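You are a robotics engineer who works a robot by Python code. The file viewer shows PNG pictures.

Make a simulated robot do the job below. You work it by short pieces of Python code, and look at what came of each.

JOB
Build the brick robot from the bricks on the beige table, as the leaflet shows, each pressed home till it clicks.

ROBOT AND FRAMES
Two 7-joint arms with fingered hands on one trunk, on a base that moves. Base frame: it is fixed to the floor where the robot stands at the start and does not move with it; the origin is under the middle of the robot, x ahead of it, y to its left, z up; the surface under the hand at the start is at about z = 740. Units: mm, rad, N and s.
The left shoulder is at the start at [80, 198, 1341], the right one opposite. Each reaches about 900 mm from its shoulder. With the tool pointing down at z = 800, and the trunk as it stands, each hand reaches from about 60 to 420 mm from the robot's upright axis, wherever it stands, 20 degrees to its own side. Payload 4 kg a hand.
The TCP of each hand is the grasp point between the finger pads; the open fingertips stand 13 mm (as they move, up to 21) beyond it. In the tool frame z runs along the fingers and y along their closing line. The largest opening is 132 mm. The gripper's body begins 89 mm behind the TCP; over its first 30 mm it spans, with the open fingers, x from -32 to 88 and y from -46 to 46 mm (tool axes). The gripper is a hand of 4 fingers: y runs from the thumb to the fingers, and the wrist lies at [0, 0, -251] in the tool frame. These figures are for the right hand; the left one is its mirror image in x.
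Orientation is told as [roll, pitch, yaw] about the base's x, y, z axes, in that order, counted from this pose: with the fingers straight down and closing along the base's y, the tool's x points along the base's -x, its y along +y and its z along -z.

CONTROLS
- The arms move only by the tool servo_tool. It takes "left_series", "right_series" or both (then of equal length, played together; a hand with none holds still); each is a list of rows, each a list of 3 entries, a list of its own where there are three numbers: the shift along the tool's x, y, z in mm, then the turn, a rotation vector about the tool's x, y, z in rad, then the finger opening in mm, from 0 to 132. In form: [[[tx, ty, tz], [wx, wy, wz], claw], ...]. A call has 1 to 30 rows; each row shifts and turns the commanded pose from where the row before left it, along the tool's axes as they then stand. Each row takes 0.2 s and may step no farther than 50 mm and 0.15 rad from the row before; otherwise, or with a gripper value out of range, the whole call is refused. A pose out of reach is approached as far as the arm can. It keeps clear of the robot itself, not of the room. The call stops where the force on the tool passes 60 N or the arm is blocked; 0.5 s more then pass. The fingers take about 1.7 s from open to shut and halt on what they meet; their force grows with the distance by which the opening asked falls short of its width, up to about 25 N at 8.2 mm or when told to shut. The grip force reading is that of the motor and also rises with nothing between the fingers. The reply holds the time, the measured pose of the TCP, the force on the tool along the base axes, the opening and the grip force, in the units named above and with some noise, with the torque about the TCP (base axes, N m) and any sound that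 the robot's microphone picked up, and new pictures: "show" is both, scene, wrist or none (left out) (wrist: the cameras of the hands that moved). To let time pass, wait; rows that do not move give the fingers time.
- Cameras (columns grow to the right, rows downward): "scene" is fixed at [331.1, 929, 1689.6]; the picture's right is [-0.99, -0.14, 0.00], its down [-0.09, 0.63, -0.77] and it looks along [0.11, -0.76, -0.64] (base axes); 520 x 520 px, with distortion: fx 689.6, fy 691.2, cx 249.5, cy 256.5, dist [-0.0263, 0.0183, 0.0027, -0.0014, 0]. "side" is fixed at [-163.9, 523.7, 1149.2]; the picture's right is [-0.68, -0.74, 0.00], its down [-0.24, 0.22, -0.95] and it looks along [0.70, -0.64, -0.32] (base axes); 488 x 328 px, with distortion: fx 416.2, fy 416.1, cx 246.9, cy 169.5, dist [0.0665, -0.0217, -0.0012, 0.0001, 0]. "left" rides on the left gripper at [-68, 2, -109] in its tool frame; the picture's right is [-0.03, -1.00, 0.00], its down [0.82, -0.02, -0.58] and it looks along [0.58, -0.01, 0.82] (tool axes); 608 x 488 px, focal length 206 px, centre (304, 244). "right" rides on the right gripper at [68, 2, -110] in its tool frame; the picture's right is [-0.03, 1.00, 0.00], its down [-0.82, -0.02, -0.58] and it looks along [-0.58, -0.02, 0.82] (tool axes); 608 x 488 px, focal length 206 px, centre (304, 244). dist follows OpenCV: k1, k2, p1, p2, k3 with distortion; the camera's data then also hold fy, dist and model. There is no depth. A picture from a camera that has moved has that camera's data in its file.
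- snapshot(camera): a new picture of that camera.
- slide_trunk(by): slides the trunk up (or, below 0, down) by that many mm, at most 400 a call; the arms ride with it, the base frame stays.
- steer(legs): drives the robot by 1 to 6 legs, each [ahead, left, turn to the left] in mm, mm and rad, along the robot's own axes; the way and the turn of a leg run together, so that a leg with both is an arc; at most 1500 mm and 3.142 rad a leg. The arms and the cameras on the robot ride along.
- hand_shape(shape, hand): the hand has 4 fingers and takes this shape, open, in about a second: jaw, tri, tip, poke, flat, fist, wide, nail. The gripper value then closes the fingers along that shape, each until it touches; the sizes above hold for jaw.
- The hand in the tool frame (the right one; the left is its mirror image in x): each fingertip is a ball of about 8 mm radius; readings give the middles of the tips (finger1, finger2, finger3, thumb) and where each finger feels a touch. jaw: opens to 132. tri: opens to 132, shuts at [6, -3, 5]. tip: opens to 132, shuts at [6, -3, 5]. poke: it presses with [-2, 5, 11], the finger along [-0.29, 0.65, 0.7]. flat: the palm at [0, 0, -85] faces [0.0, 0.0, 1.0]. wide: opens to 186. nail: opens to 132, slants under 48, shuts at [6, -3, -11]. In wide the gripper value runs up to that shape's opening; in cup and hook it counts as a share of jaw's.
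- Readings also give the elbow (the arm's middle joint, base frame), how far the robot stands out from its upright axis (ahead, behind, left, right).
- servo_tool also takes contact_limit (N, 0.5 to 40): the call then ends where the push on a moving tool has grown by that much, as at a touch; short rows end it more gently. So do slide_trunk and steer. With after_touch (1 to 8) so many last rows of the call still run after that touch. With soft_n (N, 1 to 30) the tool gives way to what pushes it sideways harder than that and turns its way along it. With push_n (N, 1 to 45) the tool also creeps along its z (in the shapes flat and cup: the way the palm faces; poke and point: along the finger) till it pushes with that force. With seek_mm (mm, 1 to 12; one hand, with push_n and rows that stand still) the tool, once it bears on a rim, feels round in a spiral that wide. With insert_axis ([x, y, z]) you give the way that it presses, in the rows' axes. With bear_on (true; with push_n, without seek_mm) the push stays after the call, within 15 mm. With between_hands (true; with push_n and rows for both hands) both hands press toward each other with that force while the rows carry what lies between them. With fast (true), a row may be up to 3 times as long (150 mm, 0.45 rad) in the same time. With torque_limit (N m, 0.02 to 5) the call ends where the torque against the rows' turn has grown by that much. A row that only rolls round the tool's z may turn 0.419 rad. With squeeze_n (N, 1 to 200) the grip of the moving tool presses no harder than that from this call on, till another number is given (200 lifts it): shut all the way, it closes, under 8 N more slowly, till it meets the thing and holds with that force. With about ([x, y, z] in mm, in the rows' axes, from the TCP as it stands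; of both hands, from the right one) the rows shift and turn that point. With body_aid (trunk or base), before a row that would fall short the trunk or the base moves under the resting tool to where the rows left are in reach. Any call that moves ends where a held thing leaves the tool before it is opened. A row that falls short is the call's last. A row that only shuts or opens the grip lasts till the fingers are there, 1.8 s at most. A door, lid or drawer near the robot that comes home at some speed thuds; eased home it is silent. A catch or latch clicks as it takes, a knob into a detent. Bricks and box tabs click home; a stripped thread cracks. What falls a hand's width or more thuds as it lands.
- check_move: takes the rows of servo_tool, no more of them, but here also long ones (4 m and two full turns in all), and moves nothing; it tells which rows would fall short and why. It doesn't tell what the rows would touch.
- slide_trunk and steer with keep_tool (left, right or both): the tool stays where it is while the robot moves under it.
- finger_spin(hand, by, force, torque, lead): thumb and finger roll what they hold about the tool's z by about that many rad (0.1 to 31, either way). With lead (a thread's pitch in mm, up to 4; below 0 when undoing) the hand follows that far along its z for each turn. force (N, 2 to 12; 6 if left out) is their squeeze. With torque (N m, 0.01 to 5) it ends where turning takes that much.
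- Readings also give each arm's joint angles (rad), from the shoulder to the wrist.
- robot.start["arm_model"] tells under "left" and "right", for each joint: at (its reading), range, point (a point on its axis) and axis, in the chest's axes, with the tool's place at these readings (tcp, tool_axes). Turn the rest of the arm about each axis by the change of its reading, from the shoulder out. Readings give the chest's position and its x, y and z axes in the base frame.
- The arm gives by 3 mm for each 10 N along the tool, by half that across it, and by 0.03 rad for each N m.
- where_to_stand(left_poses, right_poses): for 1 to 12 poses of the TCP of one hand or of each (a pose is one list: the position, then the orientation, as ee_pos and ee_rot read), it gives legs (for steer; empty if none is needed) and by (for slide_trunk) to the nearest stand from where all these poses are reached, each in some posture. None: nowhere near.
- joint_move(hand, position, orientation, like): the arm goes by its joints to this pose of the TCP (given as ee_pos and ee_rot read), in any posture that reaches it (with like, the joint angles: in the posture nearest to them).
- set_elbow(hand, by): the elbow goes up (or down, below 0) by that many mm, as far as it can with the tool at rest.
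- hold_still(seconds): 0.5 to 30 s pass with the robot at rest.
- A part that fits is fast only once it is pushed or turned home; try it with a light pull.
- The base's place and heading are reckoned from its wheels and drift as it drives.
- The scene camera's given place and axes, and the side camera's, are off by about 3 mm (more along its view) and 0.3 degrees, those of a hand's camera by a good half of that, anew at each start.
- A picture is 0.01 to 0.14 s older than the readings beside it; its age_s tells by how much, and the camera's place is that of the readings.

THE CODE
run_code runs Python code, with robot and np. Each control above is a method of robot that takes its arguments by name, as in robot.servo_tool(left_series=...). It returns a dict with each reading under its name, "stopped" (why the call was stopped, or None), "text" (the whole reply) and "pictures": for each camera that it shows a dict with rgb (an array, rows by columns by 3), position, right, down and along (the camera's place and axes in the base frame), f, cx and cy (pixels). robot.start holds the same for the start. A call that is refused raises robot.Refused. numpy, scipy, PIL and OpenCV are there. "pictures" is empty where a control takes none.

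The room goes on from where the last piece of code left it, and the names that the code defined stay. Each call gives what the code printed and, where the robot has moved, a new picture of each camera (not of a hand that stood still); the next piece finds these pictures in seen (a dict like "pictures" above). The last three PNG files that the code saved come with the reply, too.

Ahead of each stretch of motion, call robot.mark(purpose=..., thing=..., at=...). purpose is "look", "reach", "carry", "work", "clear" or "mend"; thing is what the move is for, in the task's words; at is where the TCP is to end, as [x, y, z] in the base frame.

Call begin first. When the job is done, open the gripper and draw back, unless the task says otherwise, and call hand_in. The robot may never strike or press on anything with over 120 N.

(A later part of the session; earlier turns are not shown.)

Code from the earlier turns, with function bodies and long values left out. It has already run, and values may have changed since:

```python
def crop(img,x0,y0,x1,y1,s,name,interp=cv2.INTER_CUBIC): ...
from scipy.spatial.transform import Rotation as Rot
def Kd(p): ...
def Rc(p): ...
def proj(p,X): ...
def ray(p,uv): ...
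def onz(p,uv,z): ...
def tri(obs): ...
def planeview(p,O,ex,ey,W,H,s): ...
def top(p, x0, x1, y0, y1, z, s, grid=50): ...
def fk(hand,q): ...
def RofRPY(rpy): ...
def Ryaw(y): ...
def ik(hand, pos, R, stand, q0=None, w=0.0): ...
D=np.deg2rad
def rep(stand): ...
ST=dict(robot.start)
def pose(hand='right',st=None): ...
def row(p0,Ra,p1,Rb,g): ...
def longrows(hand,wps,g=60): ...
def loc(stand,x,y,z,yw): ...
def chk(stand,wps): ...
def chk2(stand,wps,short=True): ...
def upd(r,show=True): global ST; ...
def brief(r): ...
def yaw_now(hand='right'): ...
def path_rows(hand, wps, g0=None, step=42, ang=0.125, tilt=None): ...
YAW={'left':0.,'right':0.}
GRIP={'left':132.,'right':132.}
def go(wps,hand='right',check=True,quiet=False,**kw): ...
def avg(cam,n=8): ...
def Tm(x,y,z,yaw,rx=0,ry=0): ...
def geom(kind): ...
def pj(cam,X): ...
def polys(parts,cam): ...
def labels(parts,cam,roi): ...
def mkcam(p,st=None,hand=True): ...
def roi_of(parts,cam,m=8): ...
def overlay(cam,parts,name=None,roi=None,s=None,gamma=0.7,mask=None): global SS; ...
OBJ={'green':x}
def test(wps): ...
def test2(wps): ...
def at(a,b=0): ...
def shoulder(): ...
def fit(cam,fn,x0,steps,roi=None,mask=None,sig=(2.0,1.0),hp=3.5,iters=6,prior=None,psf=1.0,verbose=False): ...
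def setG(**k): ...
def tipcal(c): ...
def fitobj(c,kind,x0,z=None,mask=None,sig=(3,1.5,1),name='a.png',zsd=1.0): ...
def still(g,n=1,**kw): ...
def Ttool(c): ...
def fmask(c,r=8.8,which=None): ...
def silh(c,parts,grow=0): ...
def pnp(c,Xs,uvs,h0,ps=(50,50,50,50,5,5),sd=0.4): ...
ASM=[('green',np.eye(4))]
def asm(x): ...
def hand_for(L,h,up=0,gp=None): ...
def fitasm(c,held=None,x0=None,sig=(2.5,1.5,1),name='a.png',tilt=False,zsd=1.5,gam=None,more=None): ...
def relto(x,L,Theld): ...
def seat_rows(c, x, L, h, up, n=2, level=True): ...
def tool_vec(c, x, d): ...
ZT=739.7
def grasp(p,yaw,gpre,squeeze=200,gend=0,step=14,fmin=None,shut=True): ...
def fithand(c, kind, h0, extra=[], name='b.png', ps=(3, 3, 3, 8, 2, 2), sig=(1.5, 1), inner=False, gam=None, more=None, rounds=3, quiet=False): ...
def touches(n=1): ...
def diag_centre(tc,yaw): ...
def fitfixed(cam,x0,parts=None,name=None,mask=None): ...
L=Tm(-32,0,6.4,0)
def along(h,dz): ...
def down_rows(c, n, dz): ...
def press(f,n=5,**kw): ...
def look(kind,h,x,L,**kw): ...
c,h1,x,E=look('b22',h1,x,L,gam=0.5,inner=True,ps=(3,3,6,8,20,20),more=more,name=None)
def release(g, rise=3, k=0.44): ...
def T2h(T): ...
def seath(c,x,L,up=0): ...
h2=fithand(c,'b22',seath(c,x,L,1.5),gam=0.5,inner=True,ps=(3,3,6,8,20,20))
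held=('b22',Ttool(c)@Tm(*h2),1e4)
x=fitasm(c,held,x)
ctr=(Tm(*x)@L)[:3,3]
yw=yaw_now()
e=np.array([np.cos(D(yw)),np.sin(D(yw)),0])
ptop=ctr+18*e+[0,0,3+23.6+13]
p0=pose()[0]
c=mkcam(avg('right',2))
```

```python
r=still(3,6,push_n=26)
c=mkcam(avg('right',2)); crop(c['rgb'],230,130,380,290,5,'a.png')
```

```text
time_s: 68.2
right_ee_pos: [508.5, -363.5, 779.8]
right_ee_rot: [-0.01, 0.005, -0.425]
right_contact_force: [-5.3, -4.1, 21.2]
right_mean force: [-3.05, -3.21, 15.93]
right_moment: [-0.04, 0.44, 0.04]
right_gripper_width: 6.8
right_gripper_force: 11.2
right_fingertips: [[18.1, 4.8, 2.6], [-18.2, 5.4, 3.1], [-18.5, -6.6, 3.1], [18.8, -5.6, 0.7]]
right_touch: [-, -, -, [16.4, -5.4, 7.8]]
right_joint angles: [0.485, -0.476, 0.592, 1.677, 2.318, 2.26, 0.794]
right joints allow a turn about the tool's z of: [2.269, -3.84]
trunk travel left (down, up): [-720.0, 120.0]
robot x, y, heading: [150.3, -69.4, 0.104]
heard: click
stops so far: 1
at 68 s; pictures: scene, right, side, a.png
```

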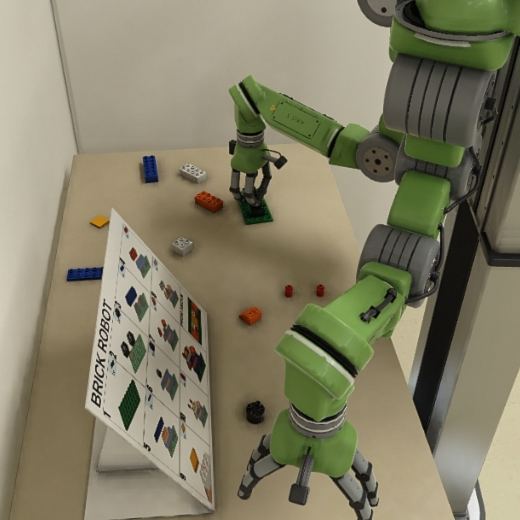

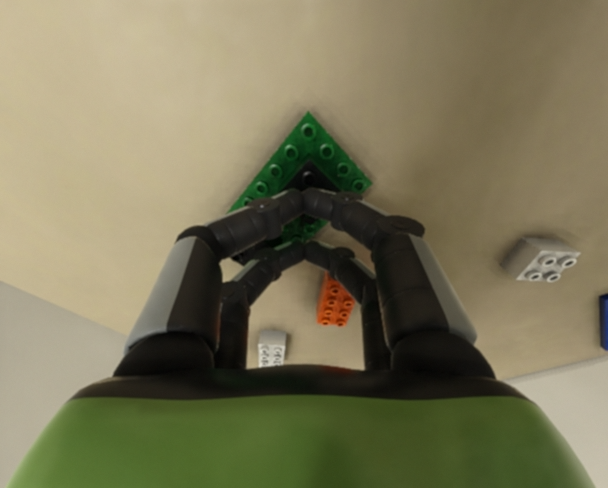

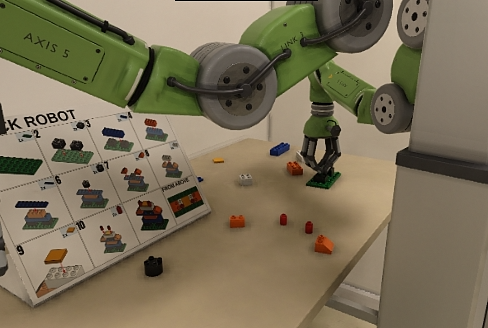

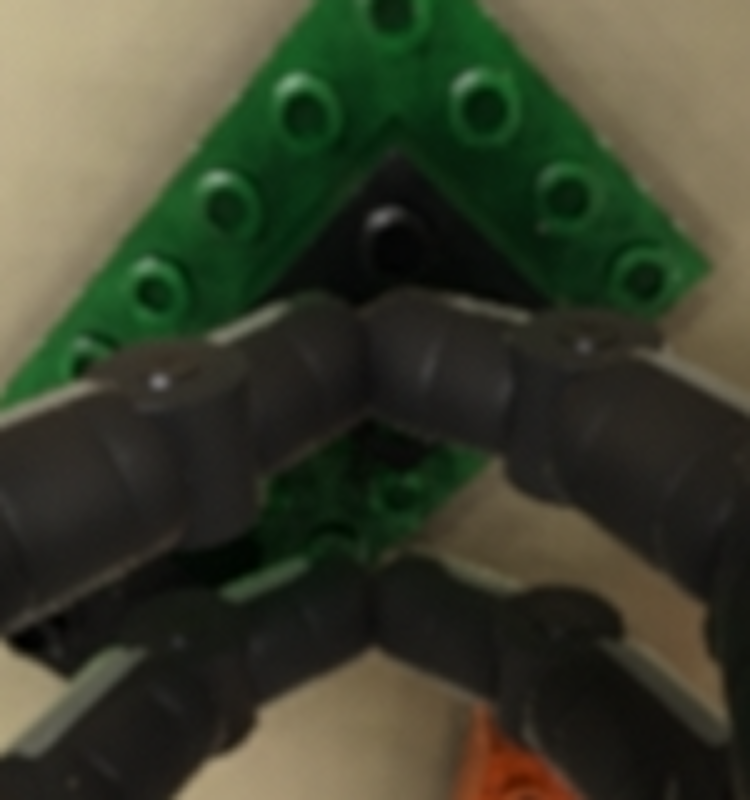

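```python
ASM.append(('b22',L))
b=OBJ['blue6']
for z in [850,830,810,790,770,756]:
    print(z,test2([(515,-365,810,-25),(b[0],b[1],max(z,810),b[3]),(b[0],b[1],z,b[3])]))
```

```text
850 every row is in reach
830 every row is in reach
810 every row is in reach
790 every row is in reach
770 right hand would fall short: row 3 (row 3: the arm is stretched; short by 8.0 mm and 0.0 rad; the last pose is in reach with the trunk moved by -150.0 mm; with body_aid the robot looks for a place from which the rows are in reach)
756 right hand would fall short: row 3 (row 3: the arm is stretched; short by 22.0 mm and 0.0 rad; the last pose is in reach with the trunk moved by -50.0 mm; with body_aid the robot looks for a place from which the rows are in reach)
at 68 s; pictures: scene, side
```

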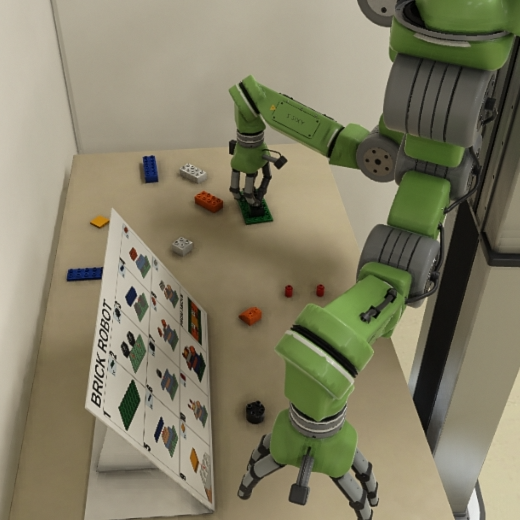

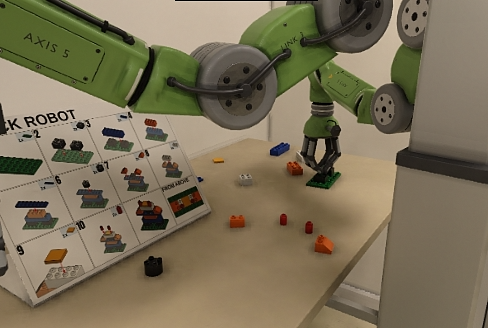

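```python
def unload_start():
    F=np.array(ST['right_contact_force'])
    if F[2]>3: ST['right_ee_pos']=list(np.array(ST['right_ee_pos'])-[0,0,0.44*F[2]]); ST['right_contact_force']=[0,0,0]
robot.mark(purpose='reach',thing='blue 2x6 brick',at=[float(b[0]),float(b[1]),756])
p0=pose()[0]; unload_start()
r=go([(p0[0],p0[1],p0[2]+14,yw,3),(540,-378,818,-30,20),(680,-448,830,-54,50),(b[0],b[1],830,b[3],52)],step=38,quiet=True)
r=upd(robot.slide_trunk(by=-45))
c=mkcam(avg('right',4))
b=fitobj(c,'b26',b,mask=fmask(c),zsd=1)
```

```text
time_s: 72.5
right_ee_pos: [780.2, -492.3, 784.9]
right_ee_rot: [0.01, 0.007, -1.239]
right_contact_force: [-0.3, -0.2, 0.1]
right_moment: [0.01, 0.02, 0.0]
right_gripper_width: 50.6
right_gripper_force: 0.0
right_fingertips: [[17.6, 34.0, 5.1], [-17.9, 33.1, 5.2], [-18.4, -33.6, 4.5], [19.4, -33.0, 4.5]]
right_joint angles: [0.524, 0.805, 0.068, 0.707, 2.536, 1.916, 1.768]
trunk travel left (down, up): [-675.0, 165.0]
robot x, y, heading: [150.4, -69.3, 0.104]
stops so far: 1
b26 [ 782.52 -496.37  739.79  -71.29] [0.1  0.14 0.33 0.18] 0.74 in tool [-4.92  0.42 45.08] dyaw -0.3
at 72 s; pictures: scene, right, left, side, a.png
```

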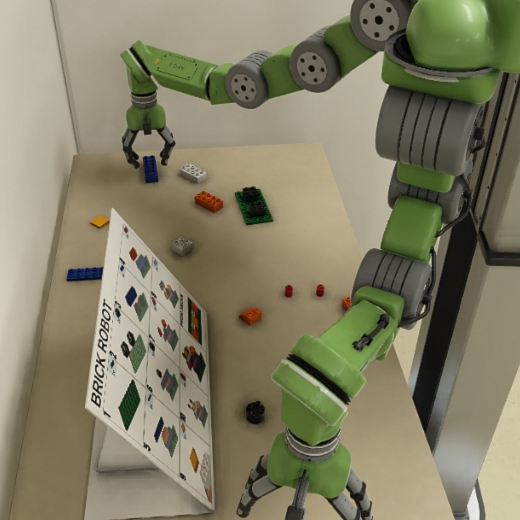

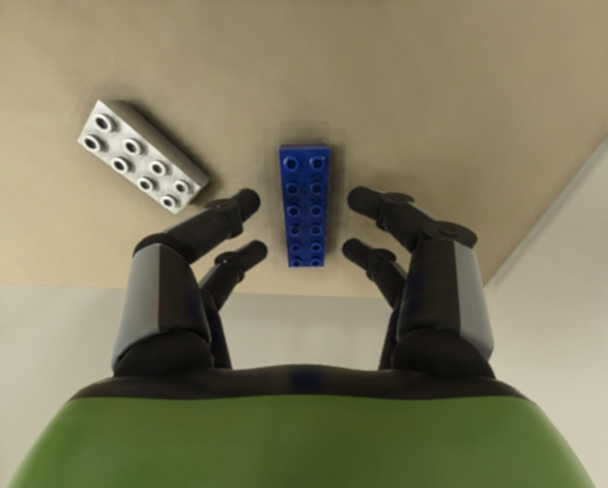

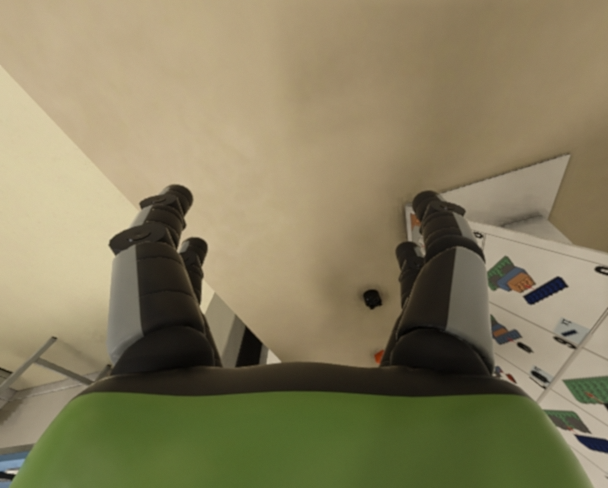

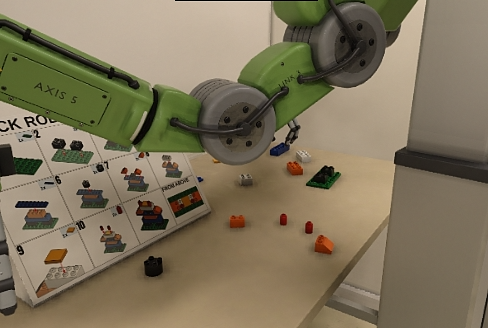

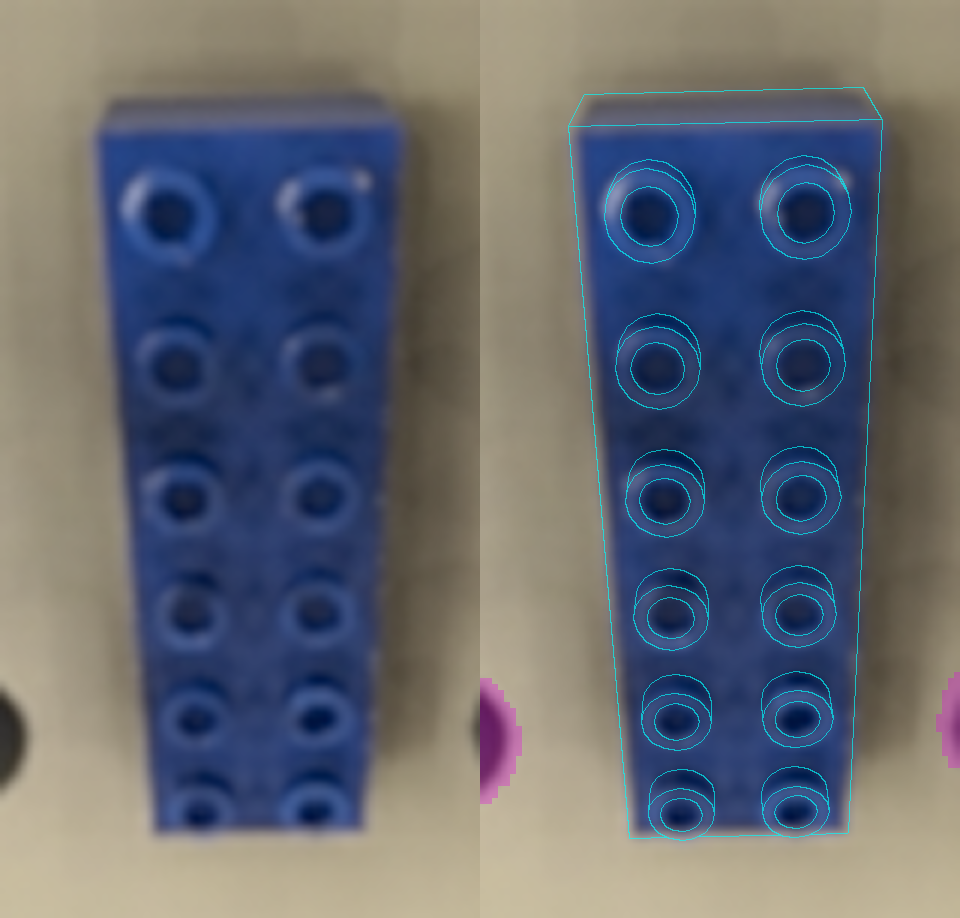

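```python
OBJ['white']=fitobj(c,'b24',OBJ['white'],mask=fmask(c),name=None,sig=(5,3,1.5,1))
print(test([(b[0],b[1],ZT+17,b[3],40)]))
r=grasp([b[0],b[1],ZT+17],b[3],40)
c=mkcam(avg('right',4))
h=fithand(c,'b26',np.array([0,0,-15,0,0,0]),ps=(3,3,6,8,10,10),sig=(3,1.5,1),gam=1.0)
```

```text
b24 [ 672.19 -491.64  738.54  -32.42] [0.06 0.04 0.09 0.05] 0.38 in tool [  35.49 -102.36   45.59] dyaw 38.57
every row is in reach
time_s: 75.9
right_ee_pos: [780.7, -497.3, 756.5]
right_ee_rot: [-0.002, -0.002, -1.245]
right_contact_force: [0.0, 0.1, -0.8]
right_mean force: [-0.13, 0.02, 0.09]
right_moment: [-0.02, 0.02, -0.02]
right_gripper_width: 25.8
right_gripper_force: 24.9
right_fingertips: [[18.5, 22.7, 5.1], [-17.9, 21.2, 4.4], [-17.5, -19.9, 4.8], [18.9, -19.2, 4.5]]
right_touch: [[17.6, 17.3, 5.1], [-18.6, 16.8, 3.8], [-18.3, -14.7, 4.8], [19.3, -13.9, 5.4]]
right_joint angles: [0.522, 0.888, -0.028, 0.6, 2.597, 1.754, 1.855]
right joints allow a turn about the tool's z of: [1.047, -4.887]
trunk travel left (down, up): [-675.0, 165.0]
robot x, y, heading: [150.3, -69.3, 0.104]
stops so far: 1
in hand b26 [  0.51   1.5  -16.55  -0.67   0.94  -0.61] [0.06 0.05 0.28 0.11 0.52 0.31] 0.66
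at 76 s; pictures: scene, right, side, b.png
```

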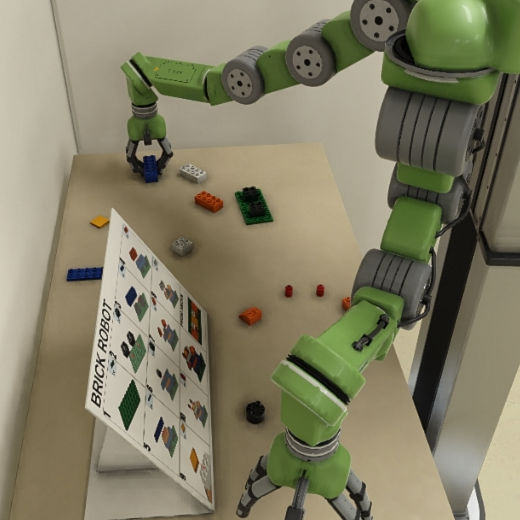

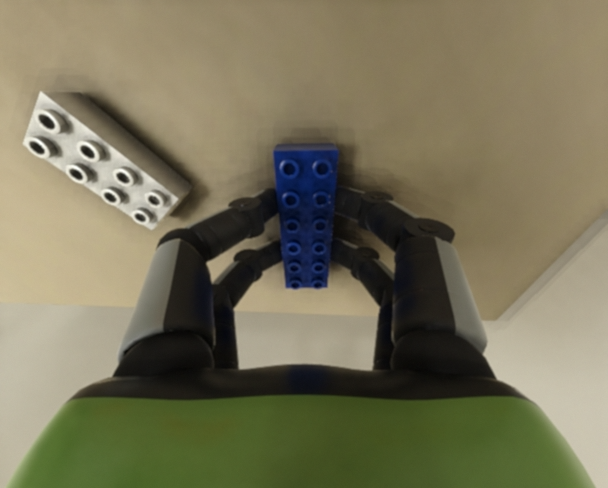

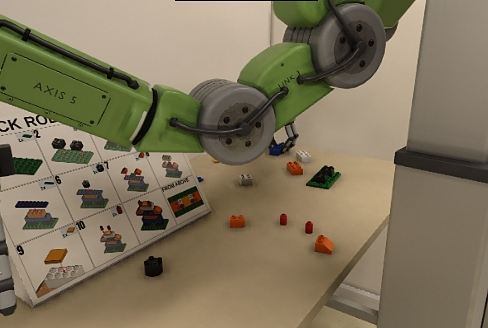

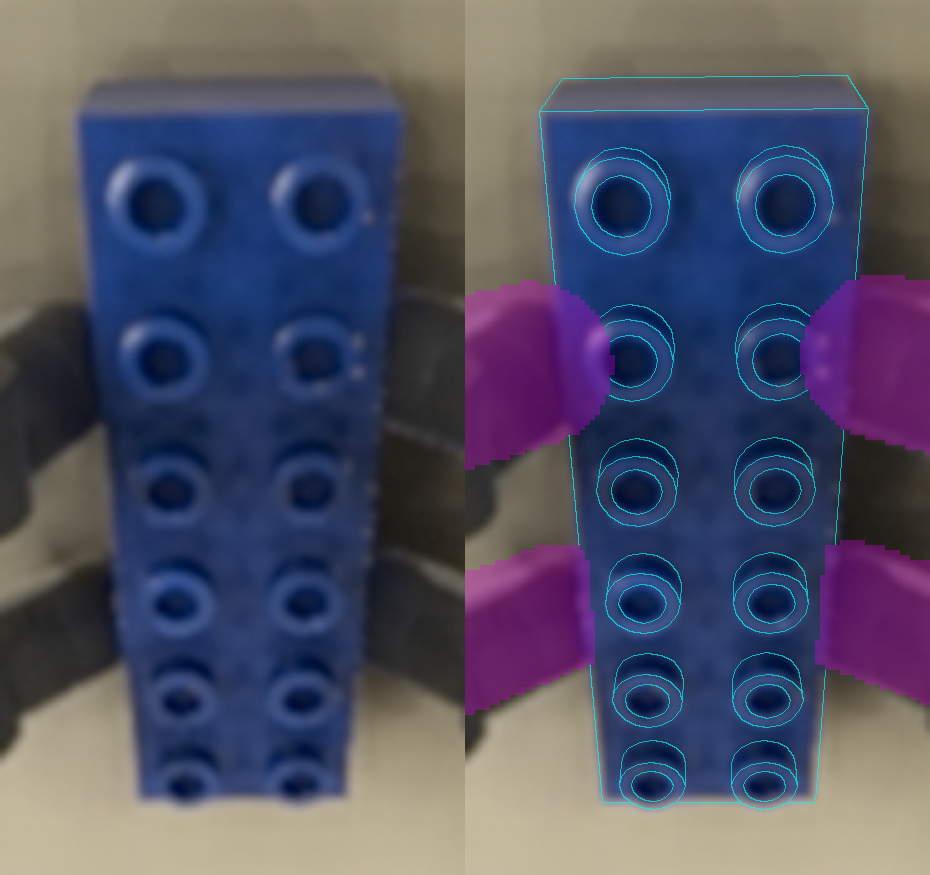

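```python
GP=np.array([503.2,-386.3,ZT,-68.7])
L=Tm(0,0,25.6,0)
hh=h.copy(); hh[4:]*=0.5
p,yw,tl=hand_for(L,hh,10); print(p,yw,tl)
robot.mark(purpose='carry',thing='blue 2x6 brick, onto the two legs',at=[float(v) for v in hand_for(L,hh)[0]])
p0=pose()[0]
r=go([(p0[0]-4,p0[1]+2,785,b[3],0),(700,-462,808,-70,0),(p[0]+25,p[1]-10,p[2]+14,yw,0),(*p,yw,0)],step=38,tilt=tl)
c=mkcam(avg('right',4))
h=fithand(c,'b26',h,ps=(3,3,6,8,10,10),gam=1.0)
held=('b26',Ttool(c)@Tm(*h),1e4)
x=fitasm(c,held,sig=(4,2.5,1.5,1)); x=fitasm(c,held,x); E=relto(x,L,held[1])
```

```text
[ 501.77 -386.43  791.86] -68.03517848578984 [-0.01  0.01]
time_s: 79.1
right_ee_pos: [502.7, -385.1, 792.2]
right_ee_rot: [-0.013, 0.005, -1.189]
right_contact_force: [0.4, 1.4, 1.2]
right_moment: [0.02, -0.01, 0.0]
right_gripper_width: 25.9
right_gripper_force: 25.5
right_fingertips: [[18.5, 22.7, 5.1], [-17.9, 21.2, 4.4], [-18.8, -20.1, 4.3], [17.8, -18.4, 5.4]]
right_touch: [[17.8, 17.1, 5.4], [-18.6, 17.6, 4.0], [-17.8, -14.9, 5.5], [18.0, -14.8, 5.2]]
right_joint angles: [0.562, -0.475, 0.67, 1.768, 2.07, 2.601, 1.232]
right joints allow a turn about the tool's z of: [1.92, -2.094]
trunk travel left (down, up): [-675.0, 165.0]
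robot x, y, heading: [150.3, -69.3, 0.104]
stops so far: 1
in hand b26 [  0.58   1.25 -16.41  -0.27   0.65  -0.51] [0.07 0.08 0.36 0.16 0.7  0.4 ] 0.77
asm [ 504.51 -383.14  740.78  -68.47    0.07    0.01] [0.21 0.14 0.67 0.22 0.2  0.19] 0.88
asm [ 504.39 -383.17  740.83  -68.51    0.06    0.  ] [0.2  0.13 0.52 0.21 0.2  0.19] 0.89
held rel. to its seat: xyz [ 1.67 -1.2   9.34] rpy deg [-0.16 -0.23  0.12]
at 79 s; pictures: scene, right, side, b.png, a.png
```

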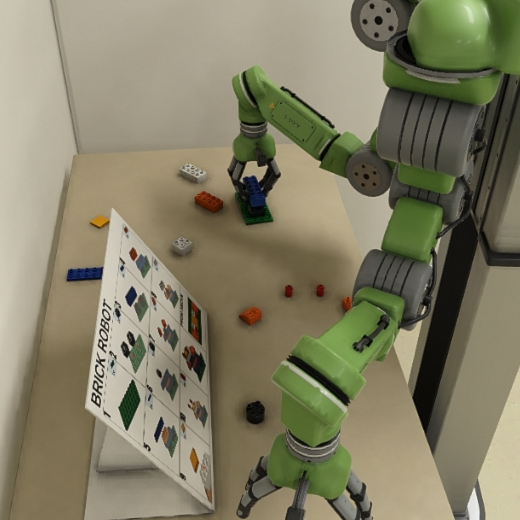

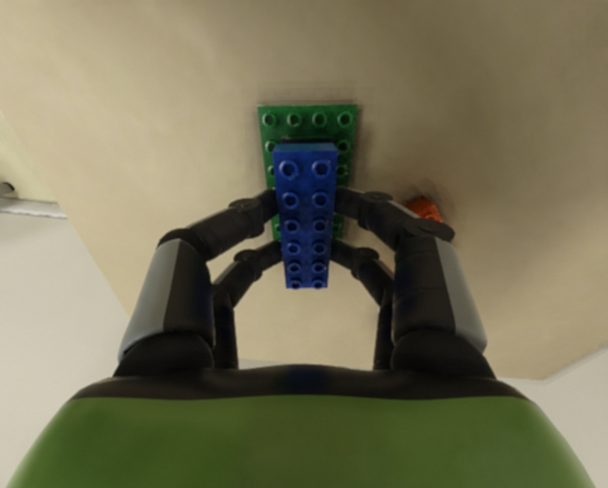

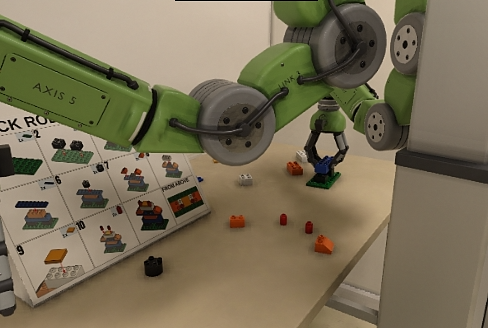

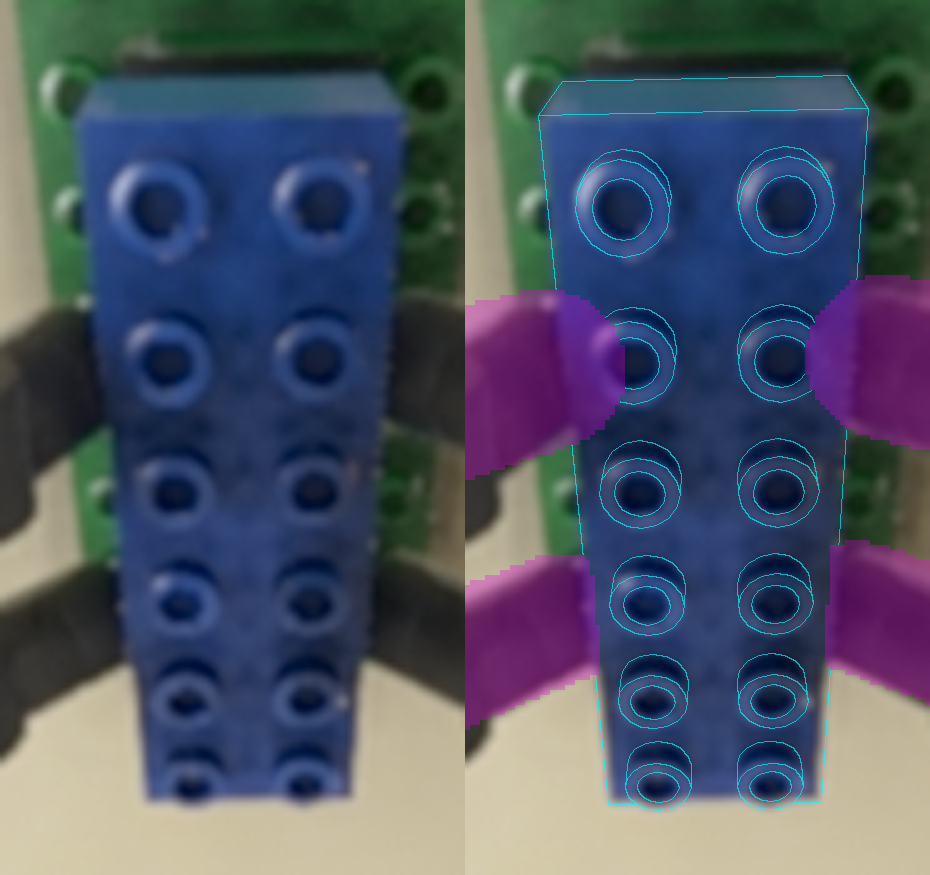

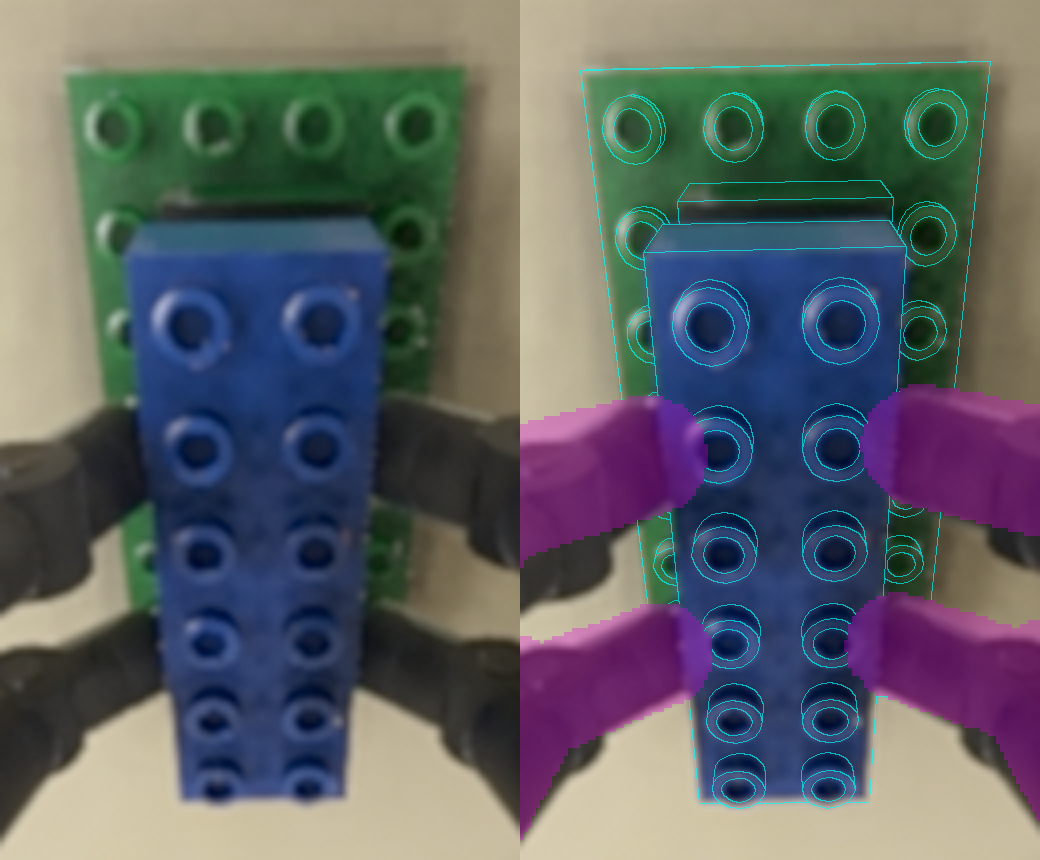

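```python
def lower(c,x,L,h,thing,up=6.0,lim=3,n=5,level=True):
    rows=seat_rows(c,x,L,h,up,level=level)+down_rows(c,n,1.5)
    robot.mark(purpose='work',thing=thing,at=[float(v) for v in hand_for(L,h,gp=x)[0]])
    return upd(robot.servo_tool(right_series=rows,contact_limit=lim))
r=lower(c,x,L,h,'blue 2x6 brick, press onto the legs')
c,h,x,E=look('b26',h,x,L,gam=1.0,ps=(3,3,6,8,10,10),name=None)
```

```text
correction [1.64 1.26 3.33] [-0.    0.    0.12]
time_s: 81.0
right_ee_pos: [503.4, -383.7, 785.1]
right_ee_rot: [-0.013, 0.005, -1.189]
right_contact_force: [-0.2, -0.5, 0.0]
right_moment: [0.03, 0.0, 0.0]
right_gripper_width: 25.9
right_gripper_force: 24.9
right_fingertips: [[18.5, 22.7, 5.1], [-17.9, 21.2, 4.4], [-18.8, -20.1, 4.3], [17.8, -18.4, 5.4]]
right_touch: [[17.8, 17.5, 5.3], [-18.1, 16.8, 4.6], [-18.3, -14.9, 2.8], [17.8, -14.4, 4.8]]
right_joint angles: [0.555, -0.463, 0.632, 1.778, 2.098, 2.567, 1.267]
right joints allow a turn about the tool's z of: [1.92, -2.618]
trunk travel left (down, up): [-677.0, 163.0]
robot x, y, heading: [150.3, -69.3, 0.104]
stops so far: 1
stopped in row 7 (right hand): the force on the tool changed by as much as was asked; the commanded pose now lies on the row's line, as far along as the tool got
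in hand b26 [  0.56   1.27 -16.28  -0.23   0.81  -0.57] [0.07 0.08 0.37 0.15 0.66 0.42] 0.78
asm [ 504.   -383.58  740.17  -68.67    0.05    0.03] [0.15 0.11 0.53 0.16 0.19 0.19] 0.88
held rel. to its seat: xyz [0.35 0.48 3.03] rpy deg [ 0.02 -0.31  0.32]
at 81 s; pictures: scene, right, side, a.png
```

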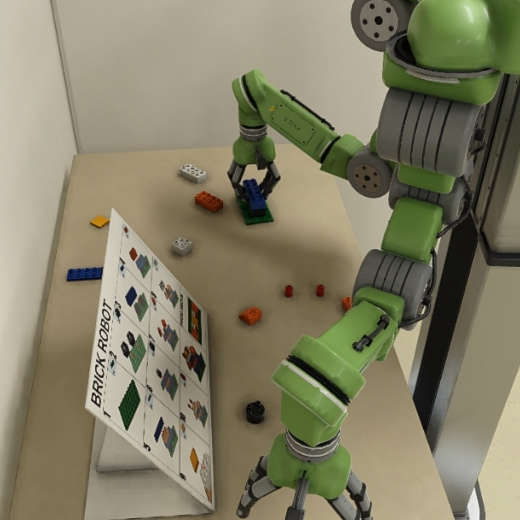

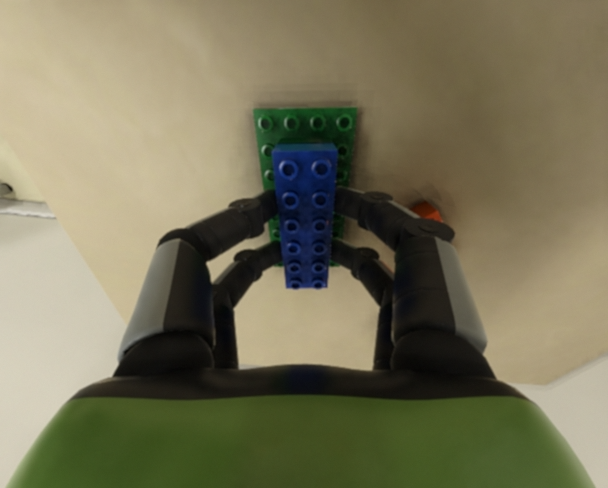

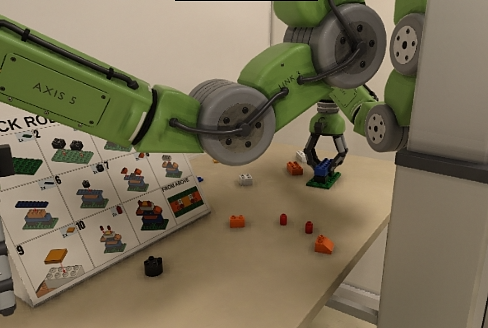

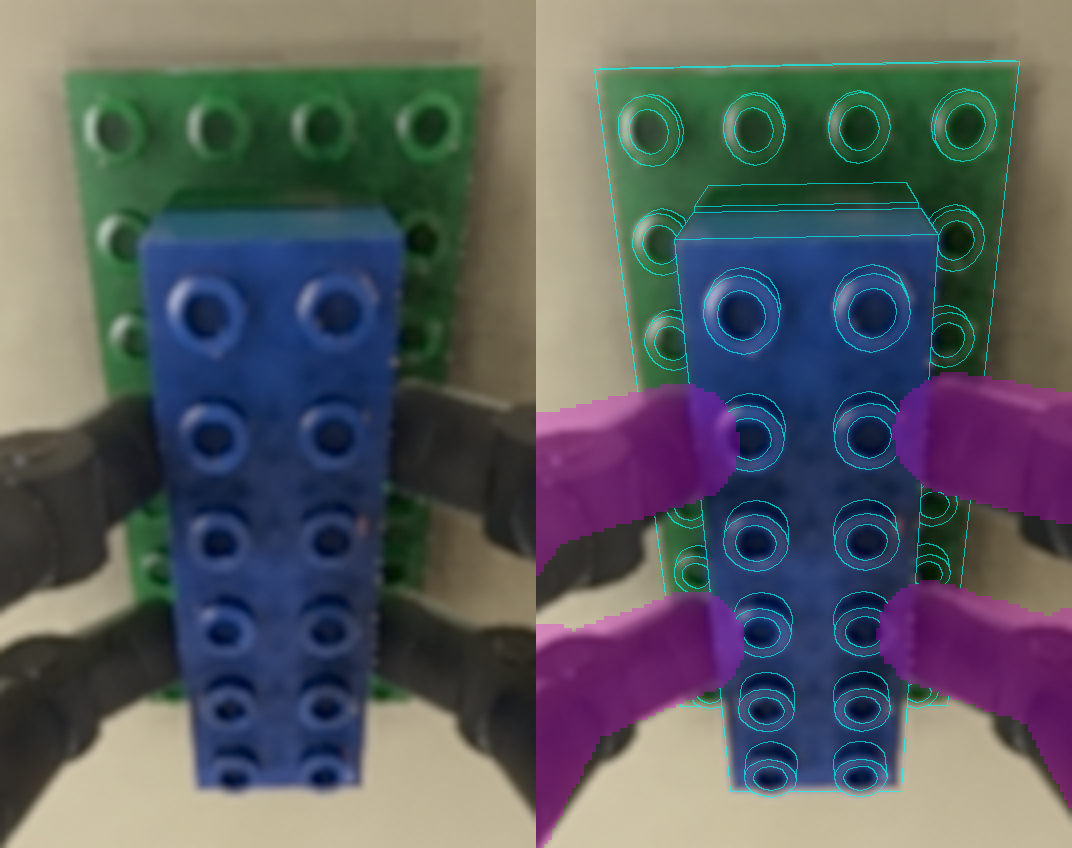

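```python
r=press(35,6)
c,h,x,E=look('b26',h,x,L,gam=1.0,ps=(3,3,6,8,10,10),name=None)
```

```text
time_s: 82.3
right_ee_pos: [503.8, -382.9, 780.2]
right_ee_rot: [-0.004, -0.007, -1.19]
right_contact_force: [-5.2, 0.8, 32.6]
right_mean force: [-3.59, 0.0, 20.68]
right_moment: [0.11, 0.08, 0.03]
right_gripper_width: 27.4
right_gripper_force: 24.8
right_fingertips: [[18.2, 20.9, 3.7], [-17.9, 21.2, 4.4], [-18.8, -20.1, 4.3], [17.4, -18.9, 4.1]]
right_touch: [[18.3, 17.0, 3.7], [-18.0, 15.2, 5.1], [-17.7, -15.1, 3.3], [17.5, -15.4, 3.3]]
right_joint angles: [0.559, -0.438, 0.583, 1.789, 2.143, 2.512, 1.309]
right joints allow a turn about the tool's z of: [1.745, -3.665]
trunk travel left (down, up): [-677.0, 163.0]
robot x, y, heading: [150.3, -69.3, 0.104]
heard: click
stops so far: 1
in hand b26 [  0.42   0.85 -14.58  -0.39   1.02  -0.2 ] [0.07 0.08 0.37 0.15 0.66 0.41] 0.79
asm [ 504.48 -382.88  739.94  -68.55    0.09   -0.02] [0.15 0.11 0.49 0.16 0.19 0.19] 0.89
held rel. to its seat: xyz [0.3  0.2  0.08] rpy deg [ 0.7  -0.58 -0.02]
at 82 s; pictures: scene, right, side, a.png
```

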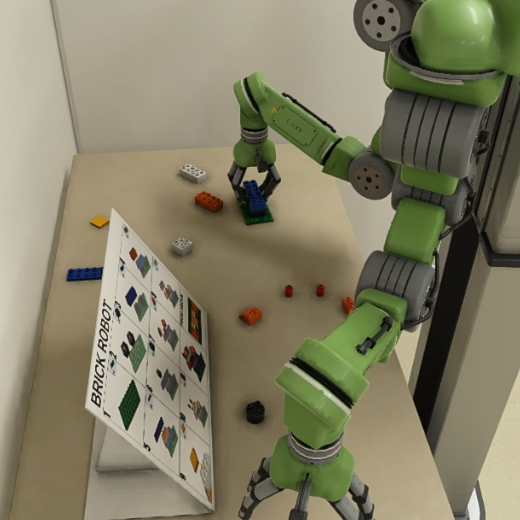

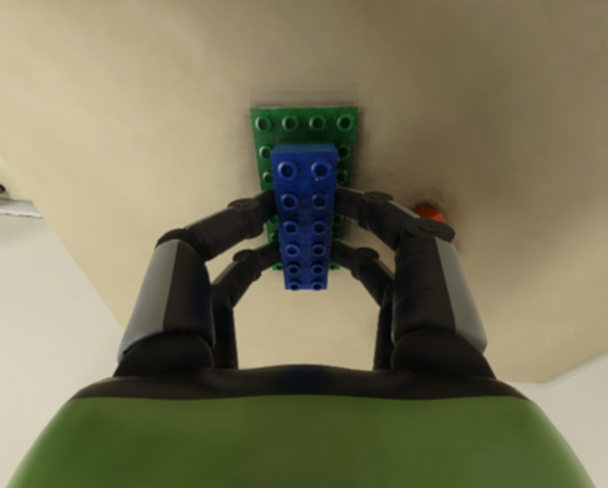

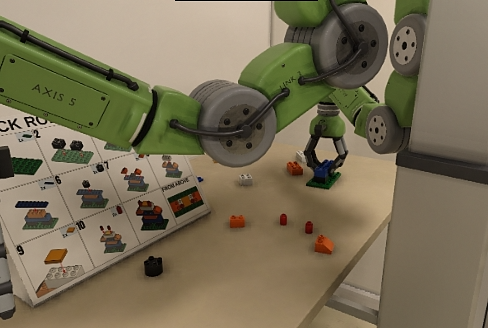

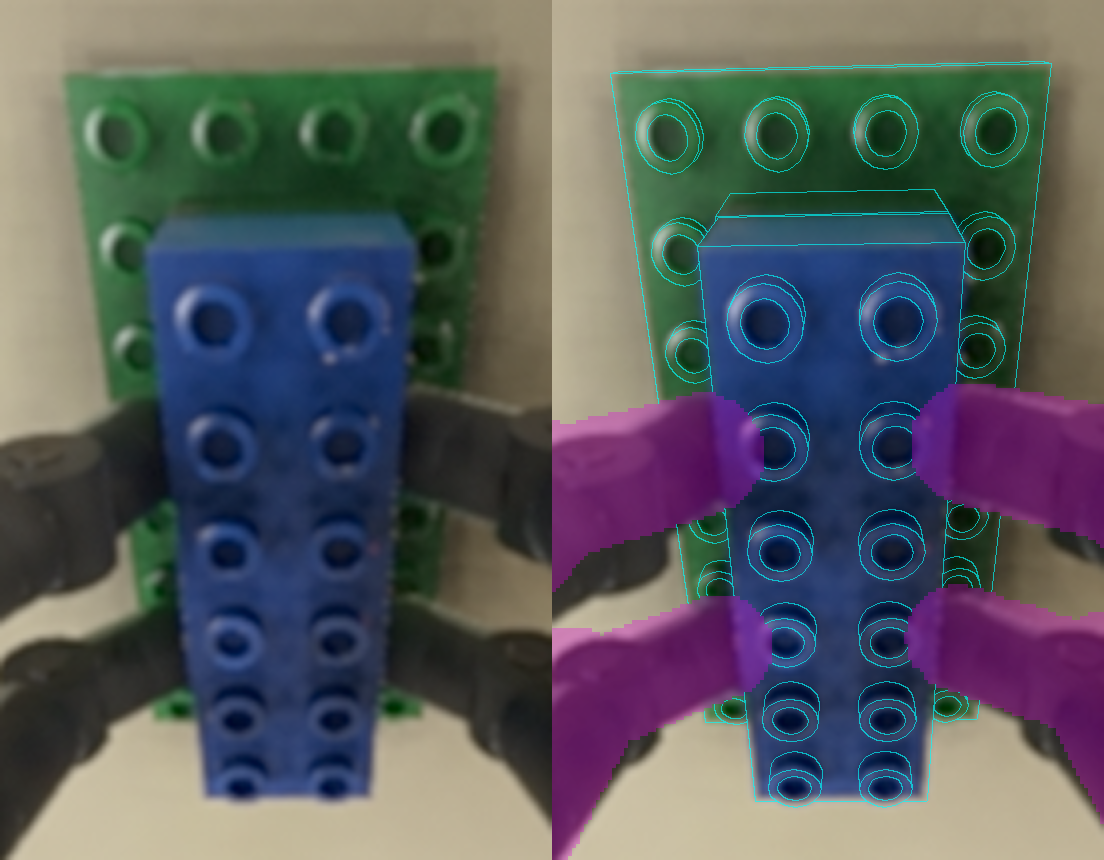

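```python
ASM.append(('b26',L)); GP=x[:4].copy()
robot.mark(purpose='clear',thing='blue 2x6 brick',at=[504,-383,812])
r=release(46,rise=2)
c=mkcam(avg('right',2)); x=fitasm(c,None,GP,sig=(4,2.5,1.5,1),name='b.png'); GP=x[:4].copy()
b=OBJ['orange']
robot.mark(purpose='reach',thing='orange 2x4 brick',at=[float(b[0]),float(b[1]),756])
p0=pose()[0]; yw=yaw_now()
r=go([(p0[0]+1,p0[1],p0[2]+22,yw,48),(535,-381,818,-58,50),(595,-378,803,-37,50),(b[0],b[1]-1,785,b[3],50)],step=30)
c=mkcam(avg('right',4))
b=fitobj(c,'b24',b,mask=fmask(c),zsd=1)
```

```text
time_s: 84.6
right_ee_pos: [503.1, -383.6, 781.3]
right_ee_rot: [-0.015, 0.002, -1.191]
right_contact_force: [-0.3, -0.3, -0.2]
right_moment: [0.01, -0.03, 0.06]
right_gripper_width: 46.9
right_gripper_force: 0.1
right_fingertips: [[18.0, 31.4, 5.2], [-18.2, 30.9, 5.4], [-17.8, -31.7, 4.9], [17.6, -31.6, 4.9]]
right_joint angles: [0.557, -0.452, 0.607, 1.784, 2.114, 2.546, 1.281]
right joints allow a turn about the tool's z of: [1.92, -2.967]
trunk travel left (down, up): [-677.0, 163.0]
robot x, y, heading: [150.3, -69.3, 0.104]
stops so far: 1
asm [ 505.01 -384.22  740.22  -68.57    0.18   -0.18] [0.1  0.11 0.16 0.09 0.11 0.11] 0.83
time_s: 86.5
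right_ee_pos: [610.5, -377.3, 784.9]
right_ee_rot: [0.003, 0.001, -0.572]
right_contact_force: [0.2, 0.5, 0.2]
right_moment: [0.03, -0.03, 0.01]
right_gripper_width: 49.4
right_gripper_force: 0.2
right_fingertips: [[17.5, 31.9, 5.4], [-17.7, 32.4, 4.9], [-18.2, -33.6, 5.6], [18.0, -32.9, 5.3]]
right_joint angles: [0.422, -0.176, 0.653, 1.421, 2.21, 2.436, 0.887]
right joints allow a turn about the tool's z of: [2.269, -4.189]
trunk travel left (down, up): [-677.0, 163.0]
robot x, y, heading: [150.3, -69.3, 0.104]
stops so far: 1
b24 [ 609.28 -378.31  740.14  -32.71] [0.12 0.09 0.26 0.16] 0.56 in tool [ 0.43 -1.64 44.75] dyaw 0.06
at 86 s; pictures: scene, right, side, b.png, a.png
```

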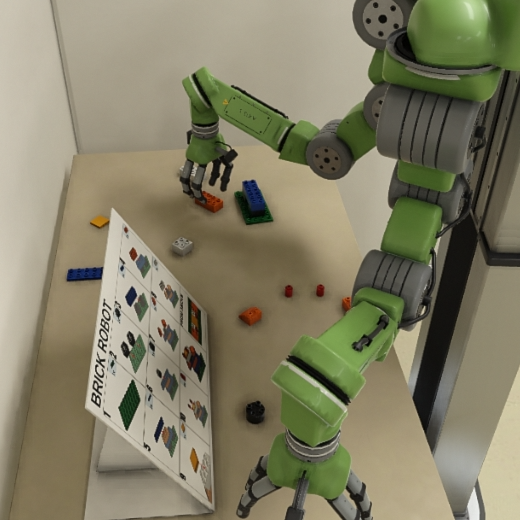

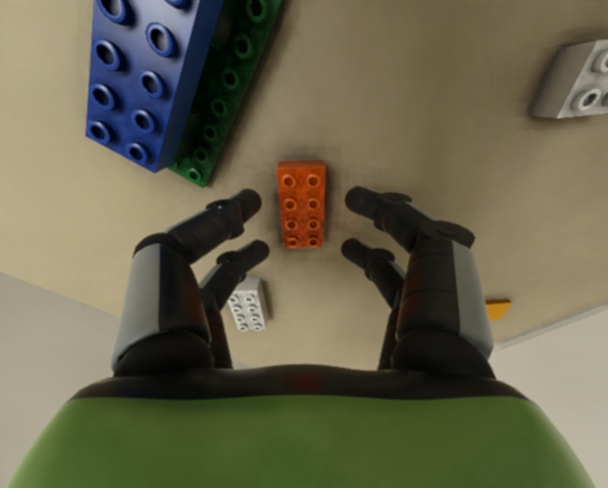

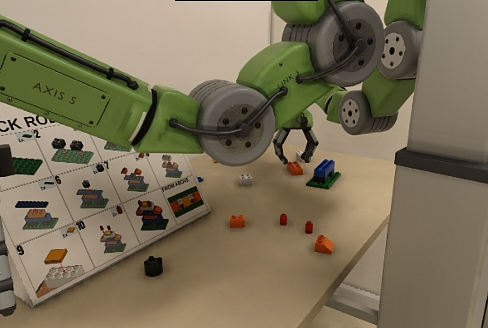

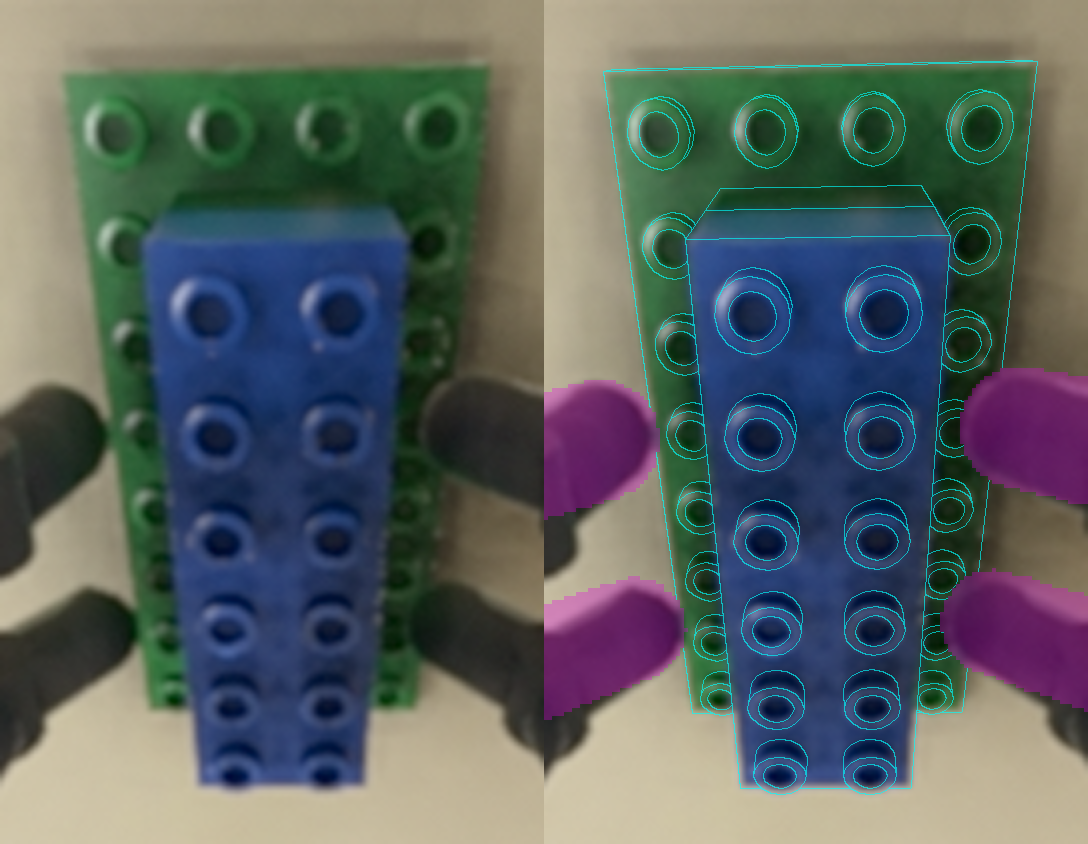

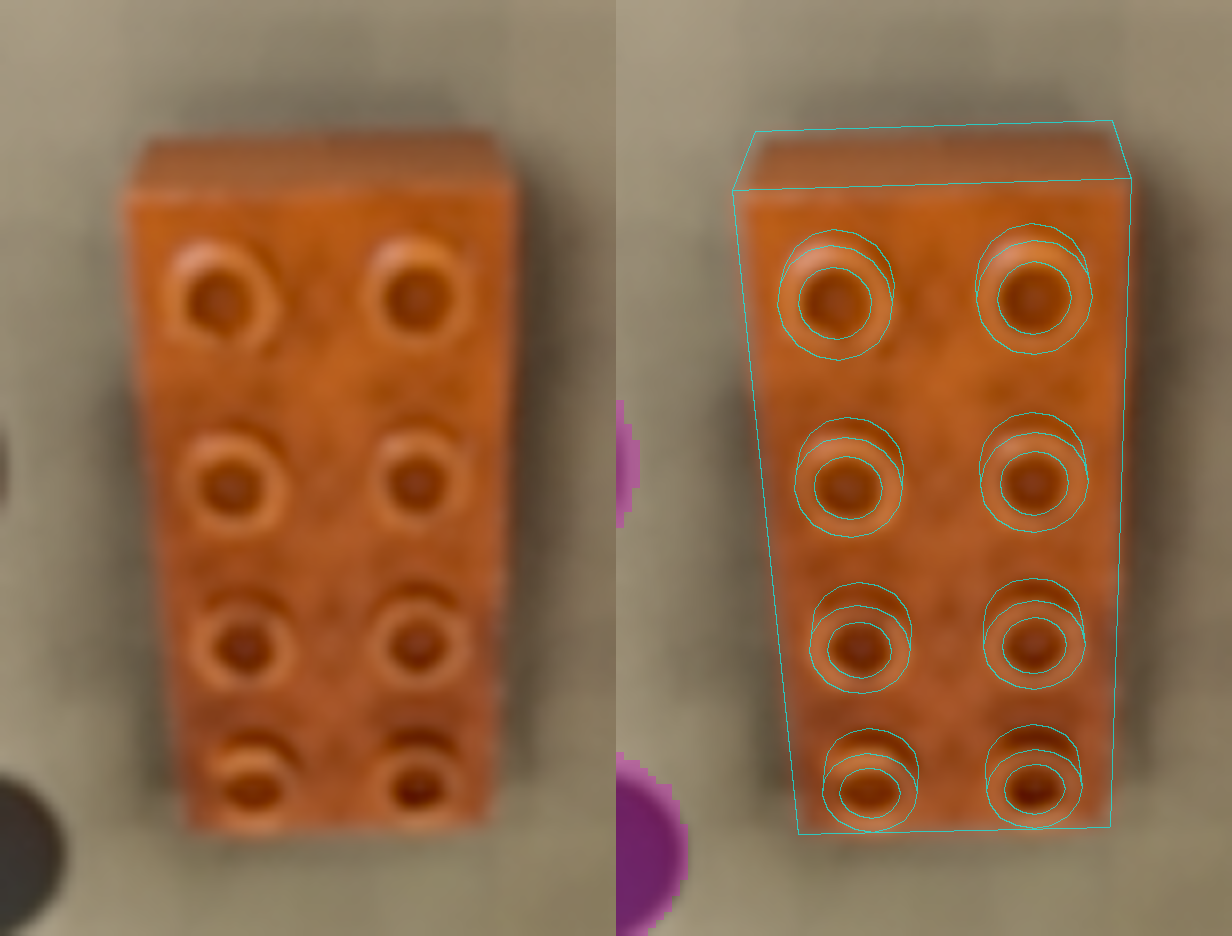

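```python
r=grasp([b[0],b[1],b[2]+16.7],b[3],40)
c=mkcam(avg('right',4))
h=fithand(c,'b24',np.array([0,0.5,-16.3,0,0,0]),ps=(3,3,6,8,10,10),sig=(3,1.5,1),gam=1.0)
```

```text
time_s: 89.0
right_ee_pos: [608.8, -377.6, 757.5]
right_ee_rot: [0.004, -0.001, -0.576]
right_contact_force: [-0.4, 0.7, 0.1]
right_mean force: [-0.11, 0.0, 0.03]
right_moment: [0.02, 0.02, 0.0]
right_gripper_width: 27.6
right_gripper_force: 24.7
right_fingertips: [[18.2, 21.4, 4.9], [-17.6, 21.1, 4.2], [-18.4, -19.4, 4.1], [18.4, -20.0, 5.0]]
right_touch: [[18.1, 17.4, 4.3], [-17.8, 16.0, 4.3], [-18.2, -14.7, 3.7], [18.4, -16.8, 4.2]]
right_joint angles: [0.428, -0.154, 0.56, 1.424, 2.299, 2.309, 0.972]
right joints allow a turn about the tool's z of: [2.094, -4.189]
trunk travel left (down, up): [-677.0, 163.0]
robot x, y, heading: [150.3, -69.3, 0.104]
stops so far: 1
in hand b24 [  1.83   0.46 -16.09   0.61   0.67  -1.55] [0.06 0.06 0.38 0.17 0.53 0.4 ] 0.56
at 89 s; pictures: scene, right, side, b.png
```

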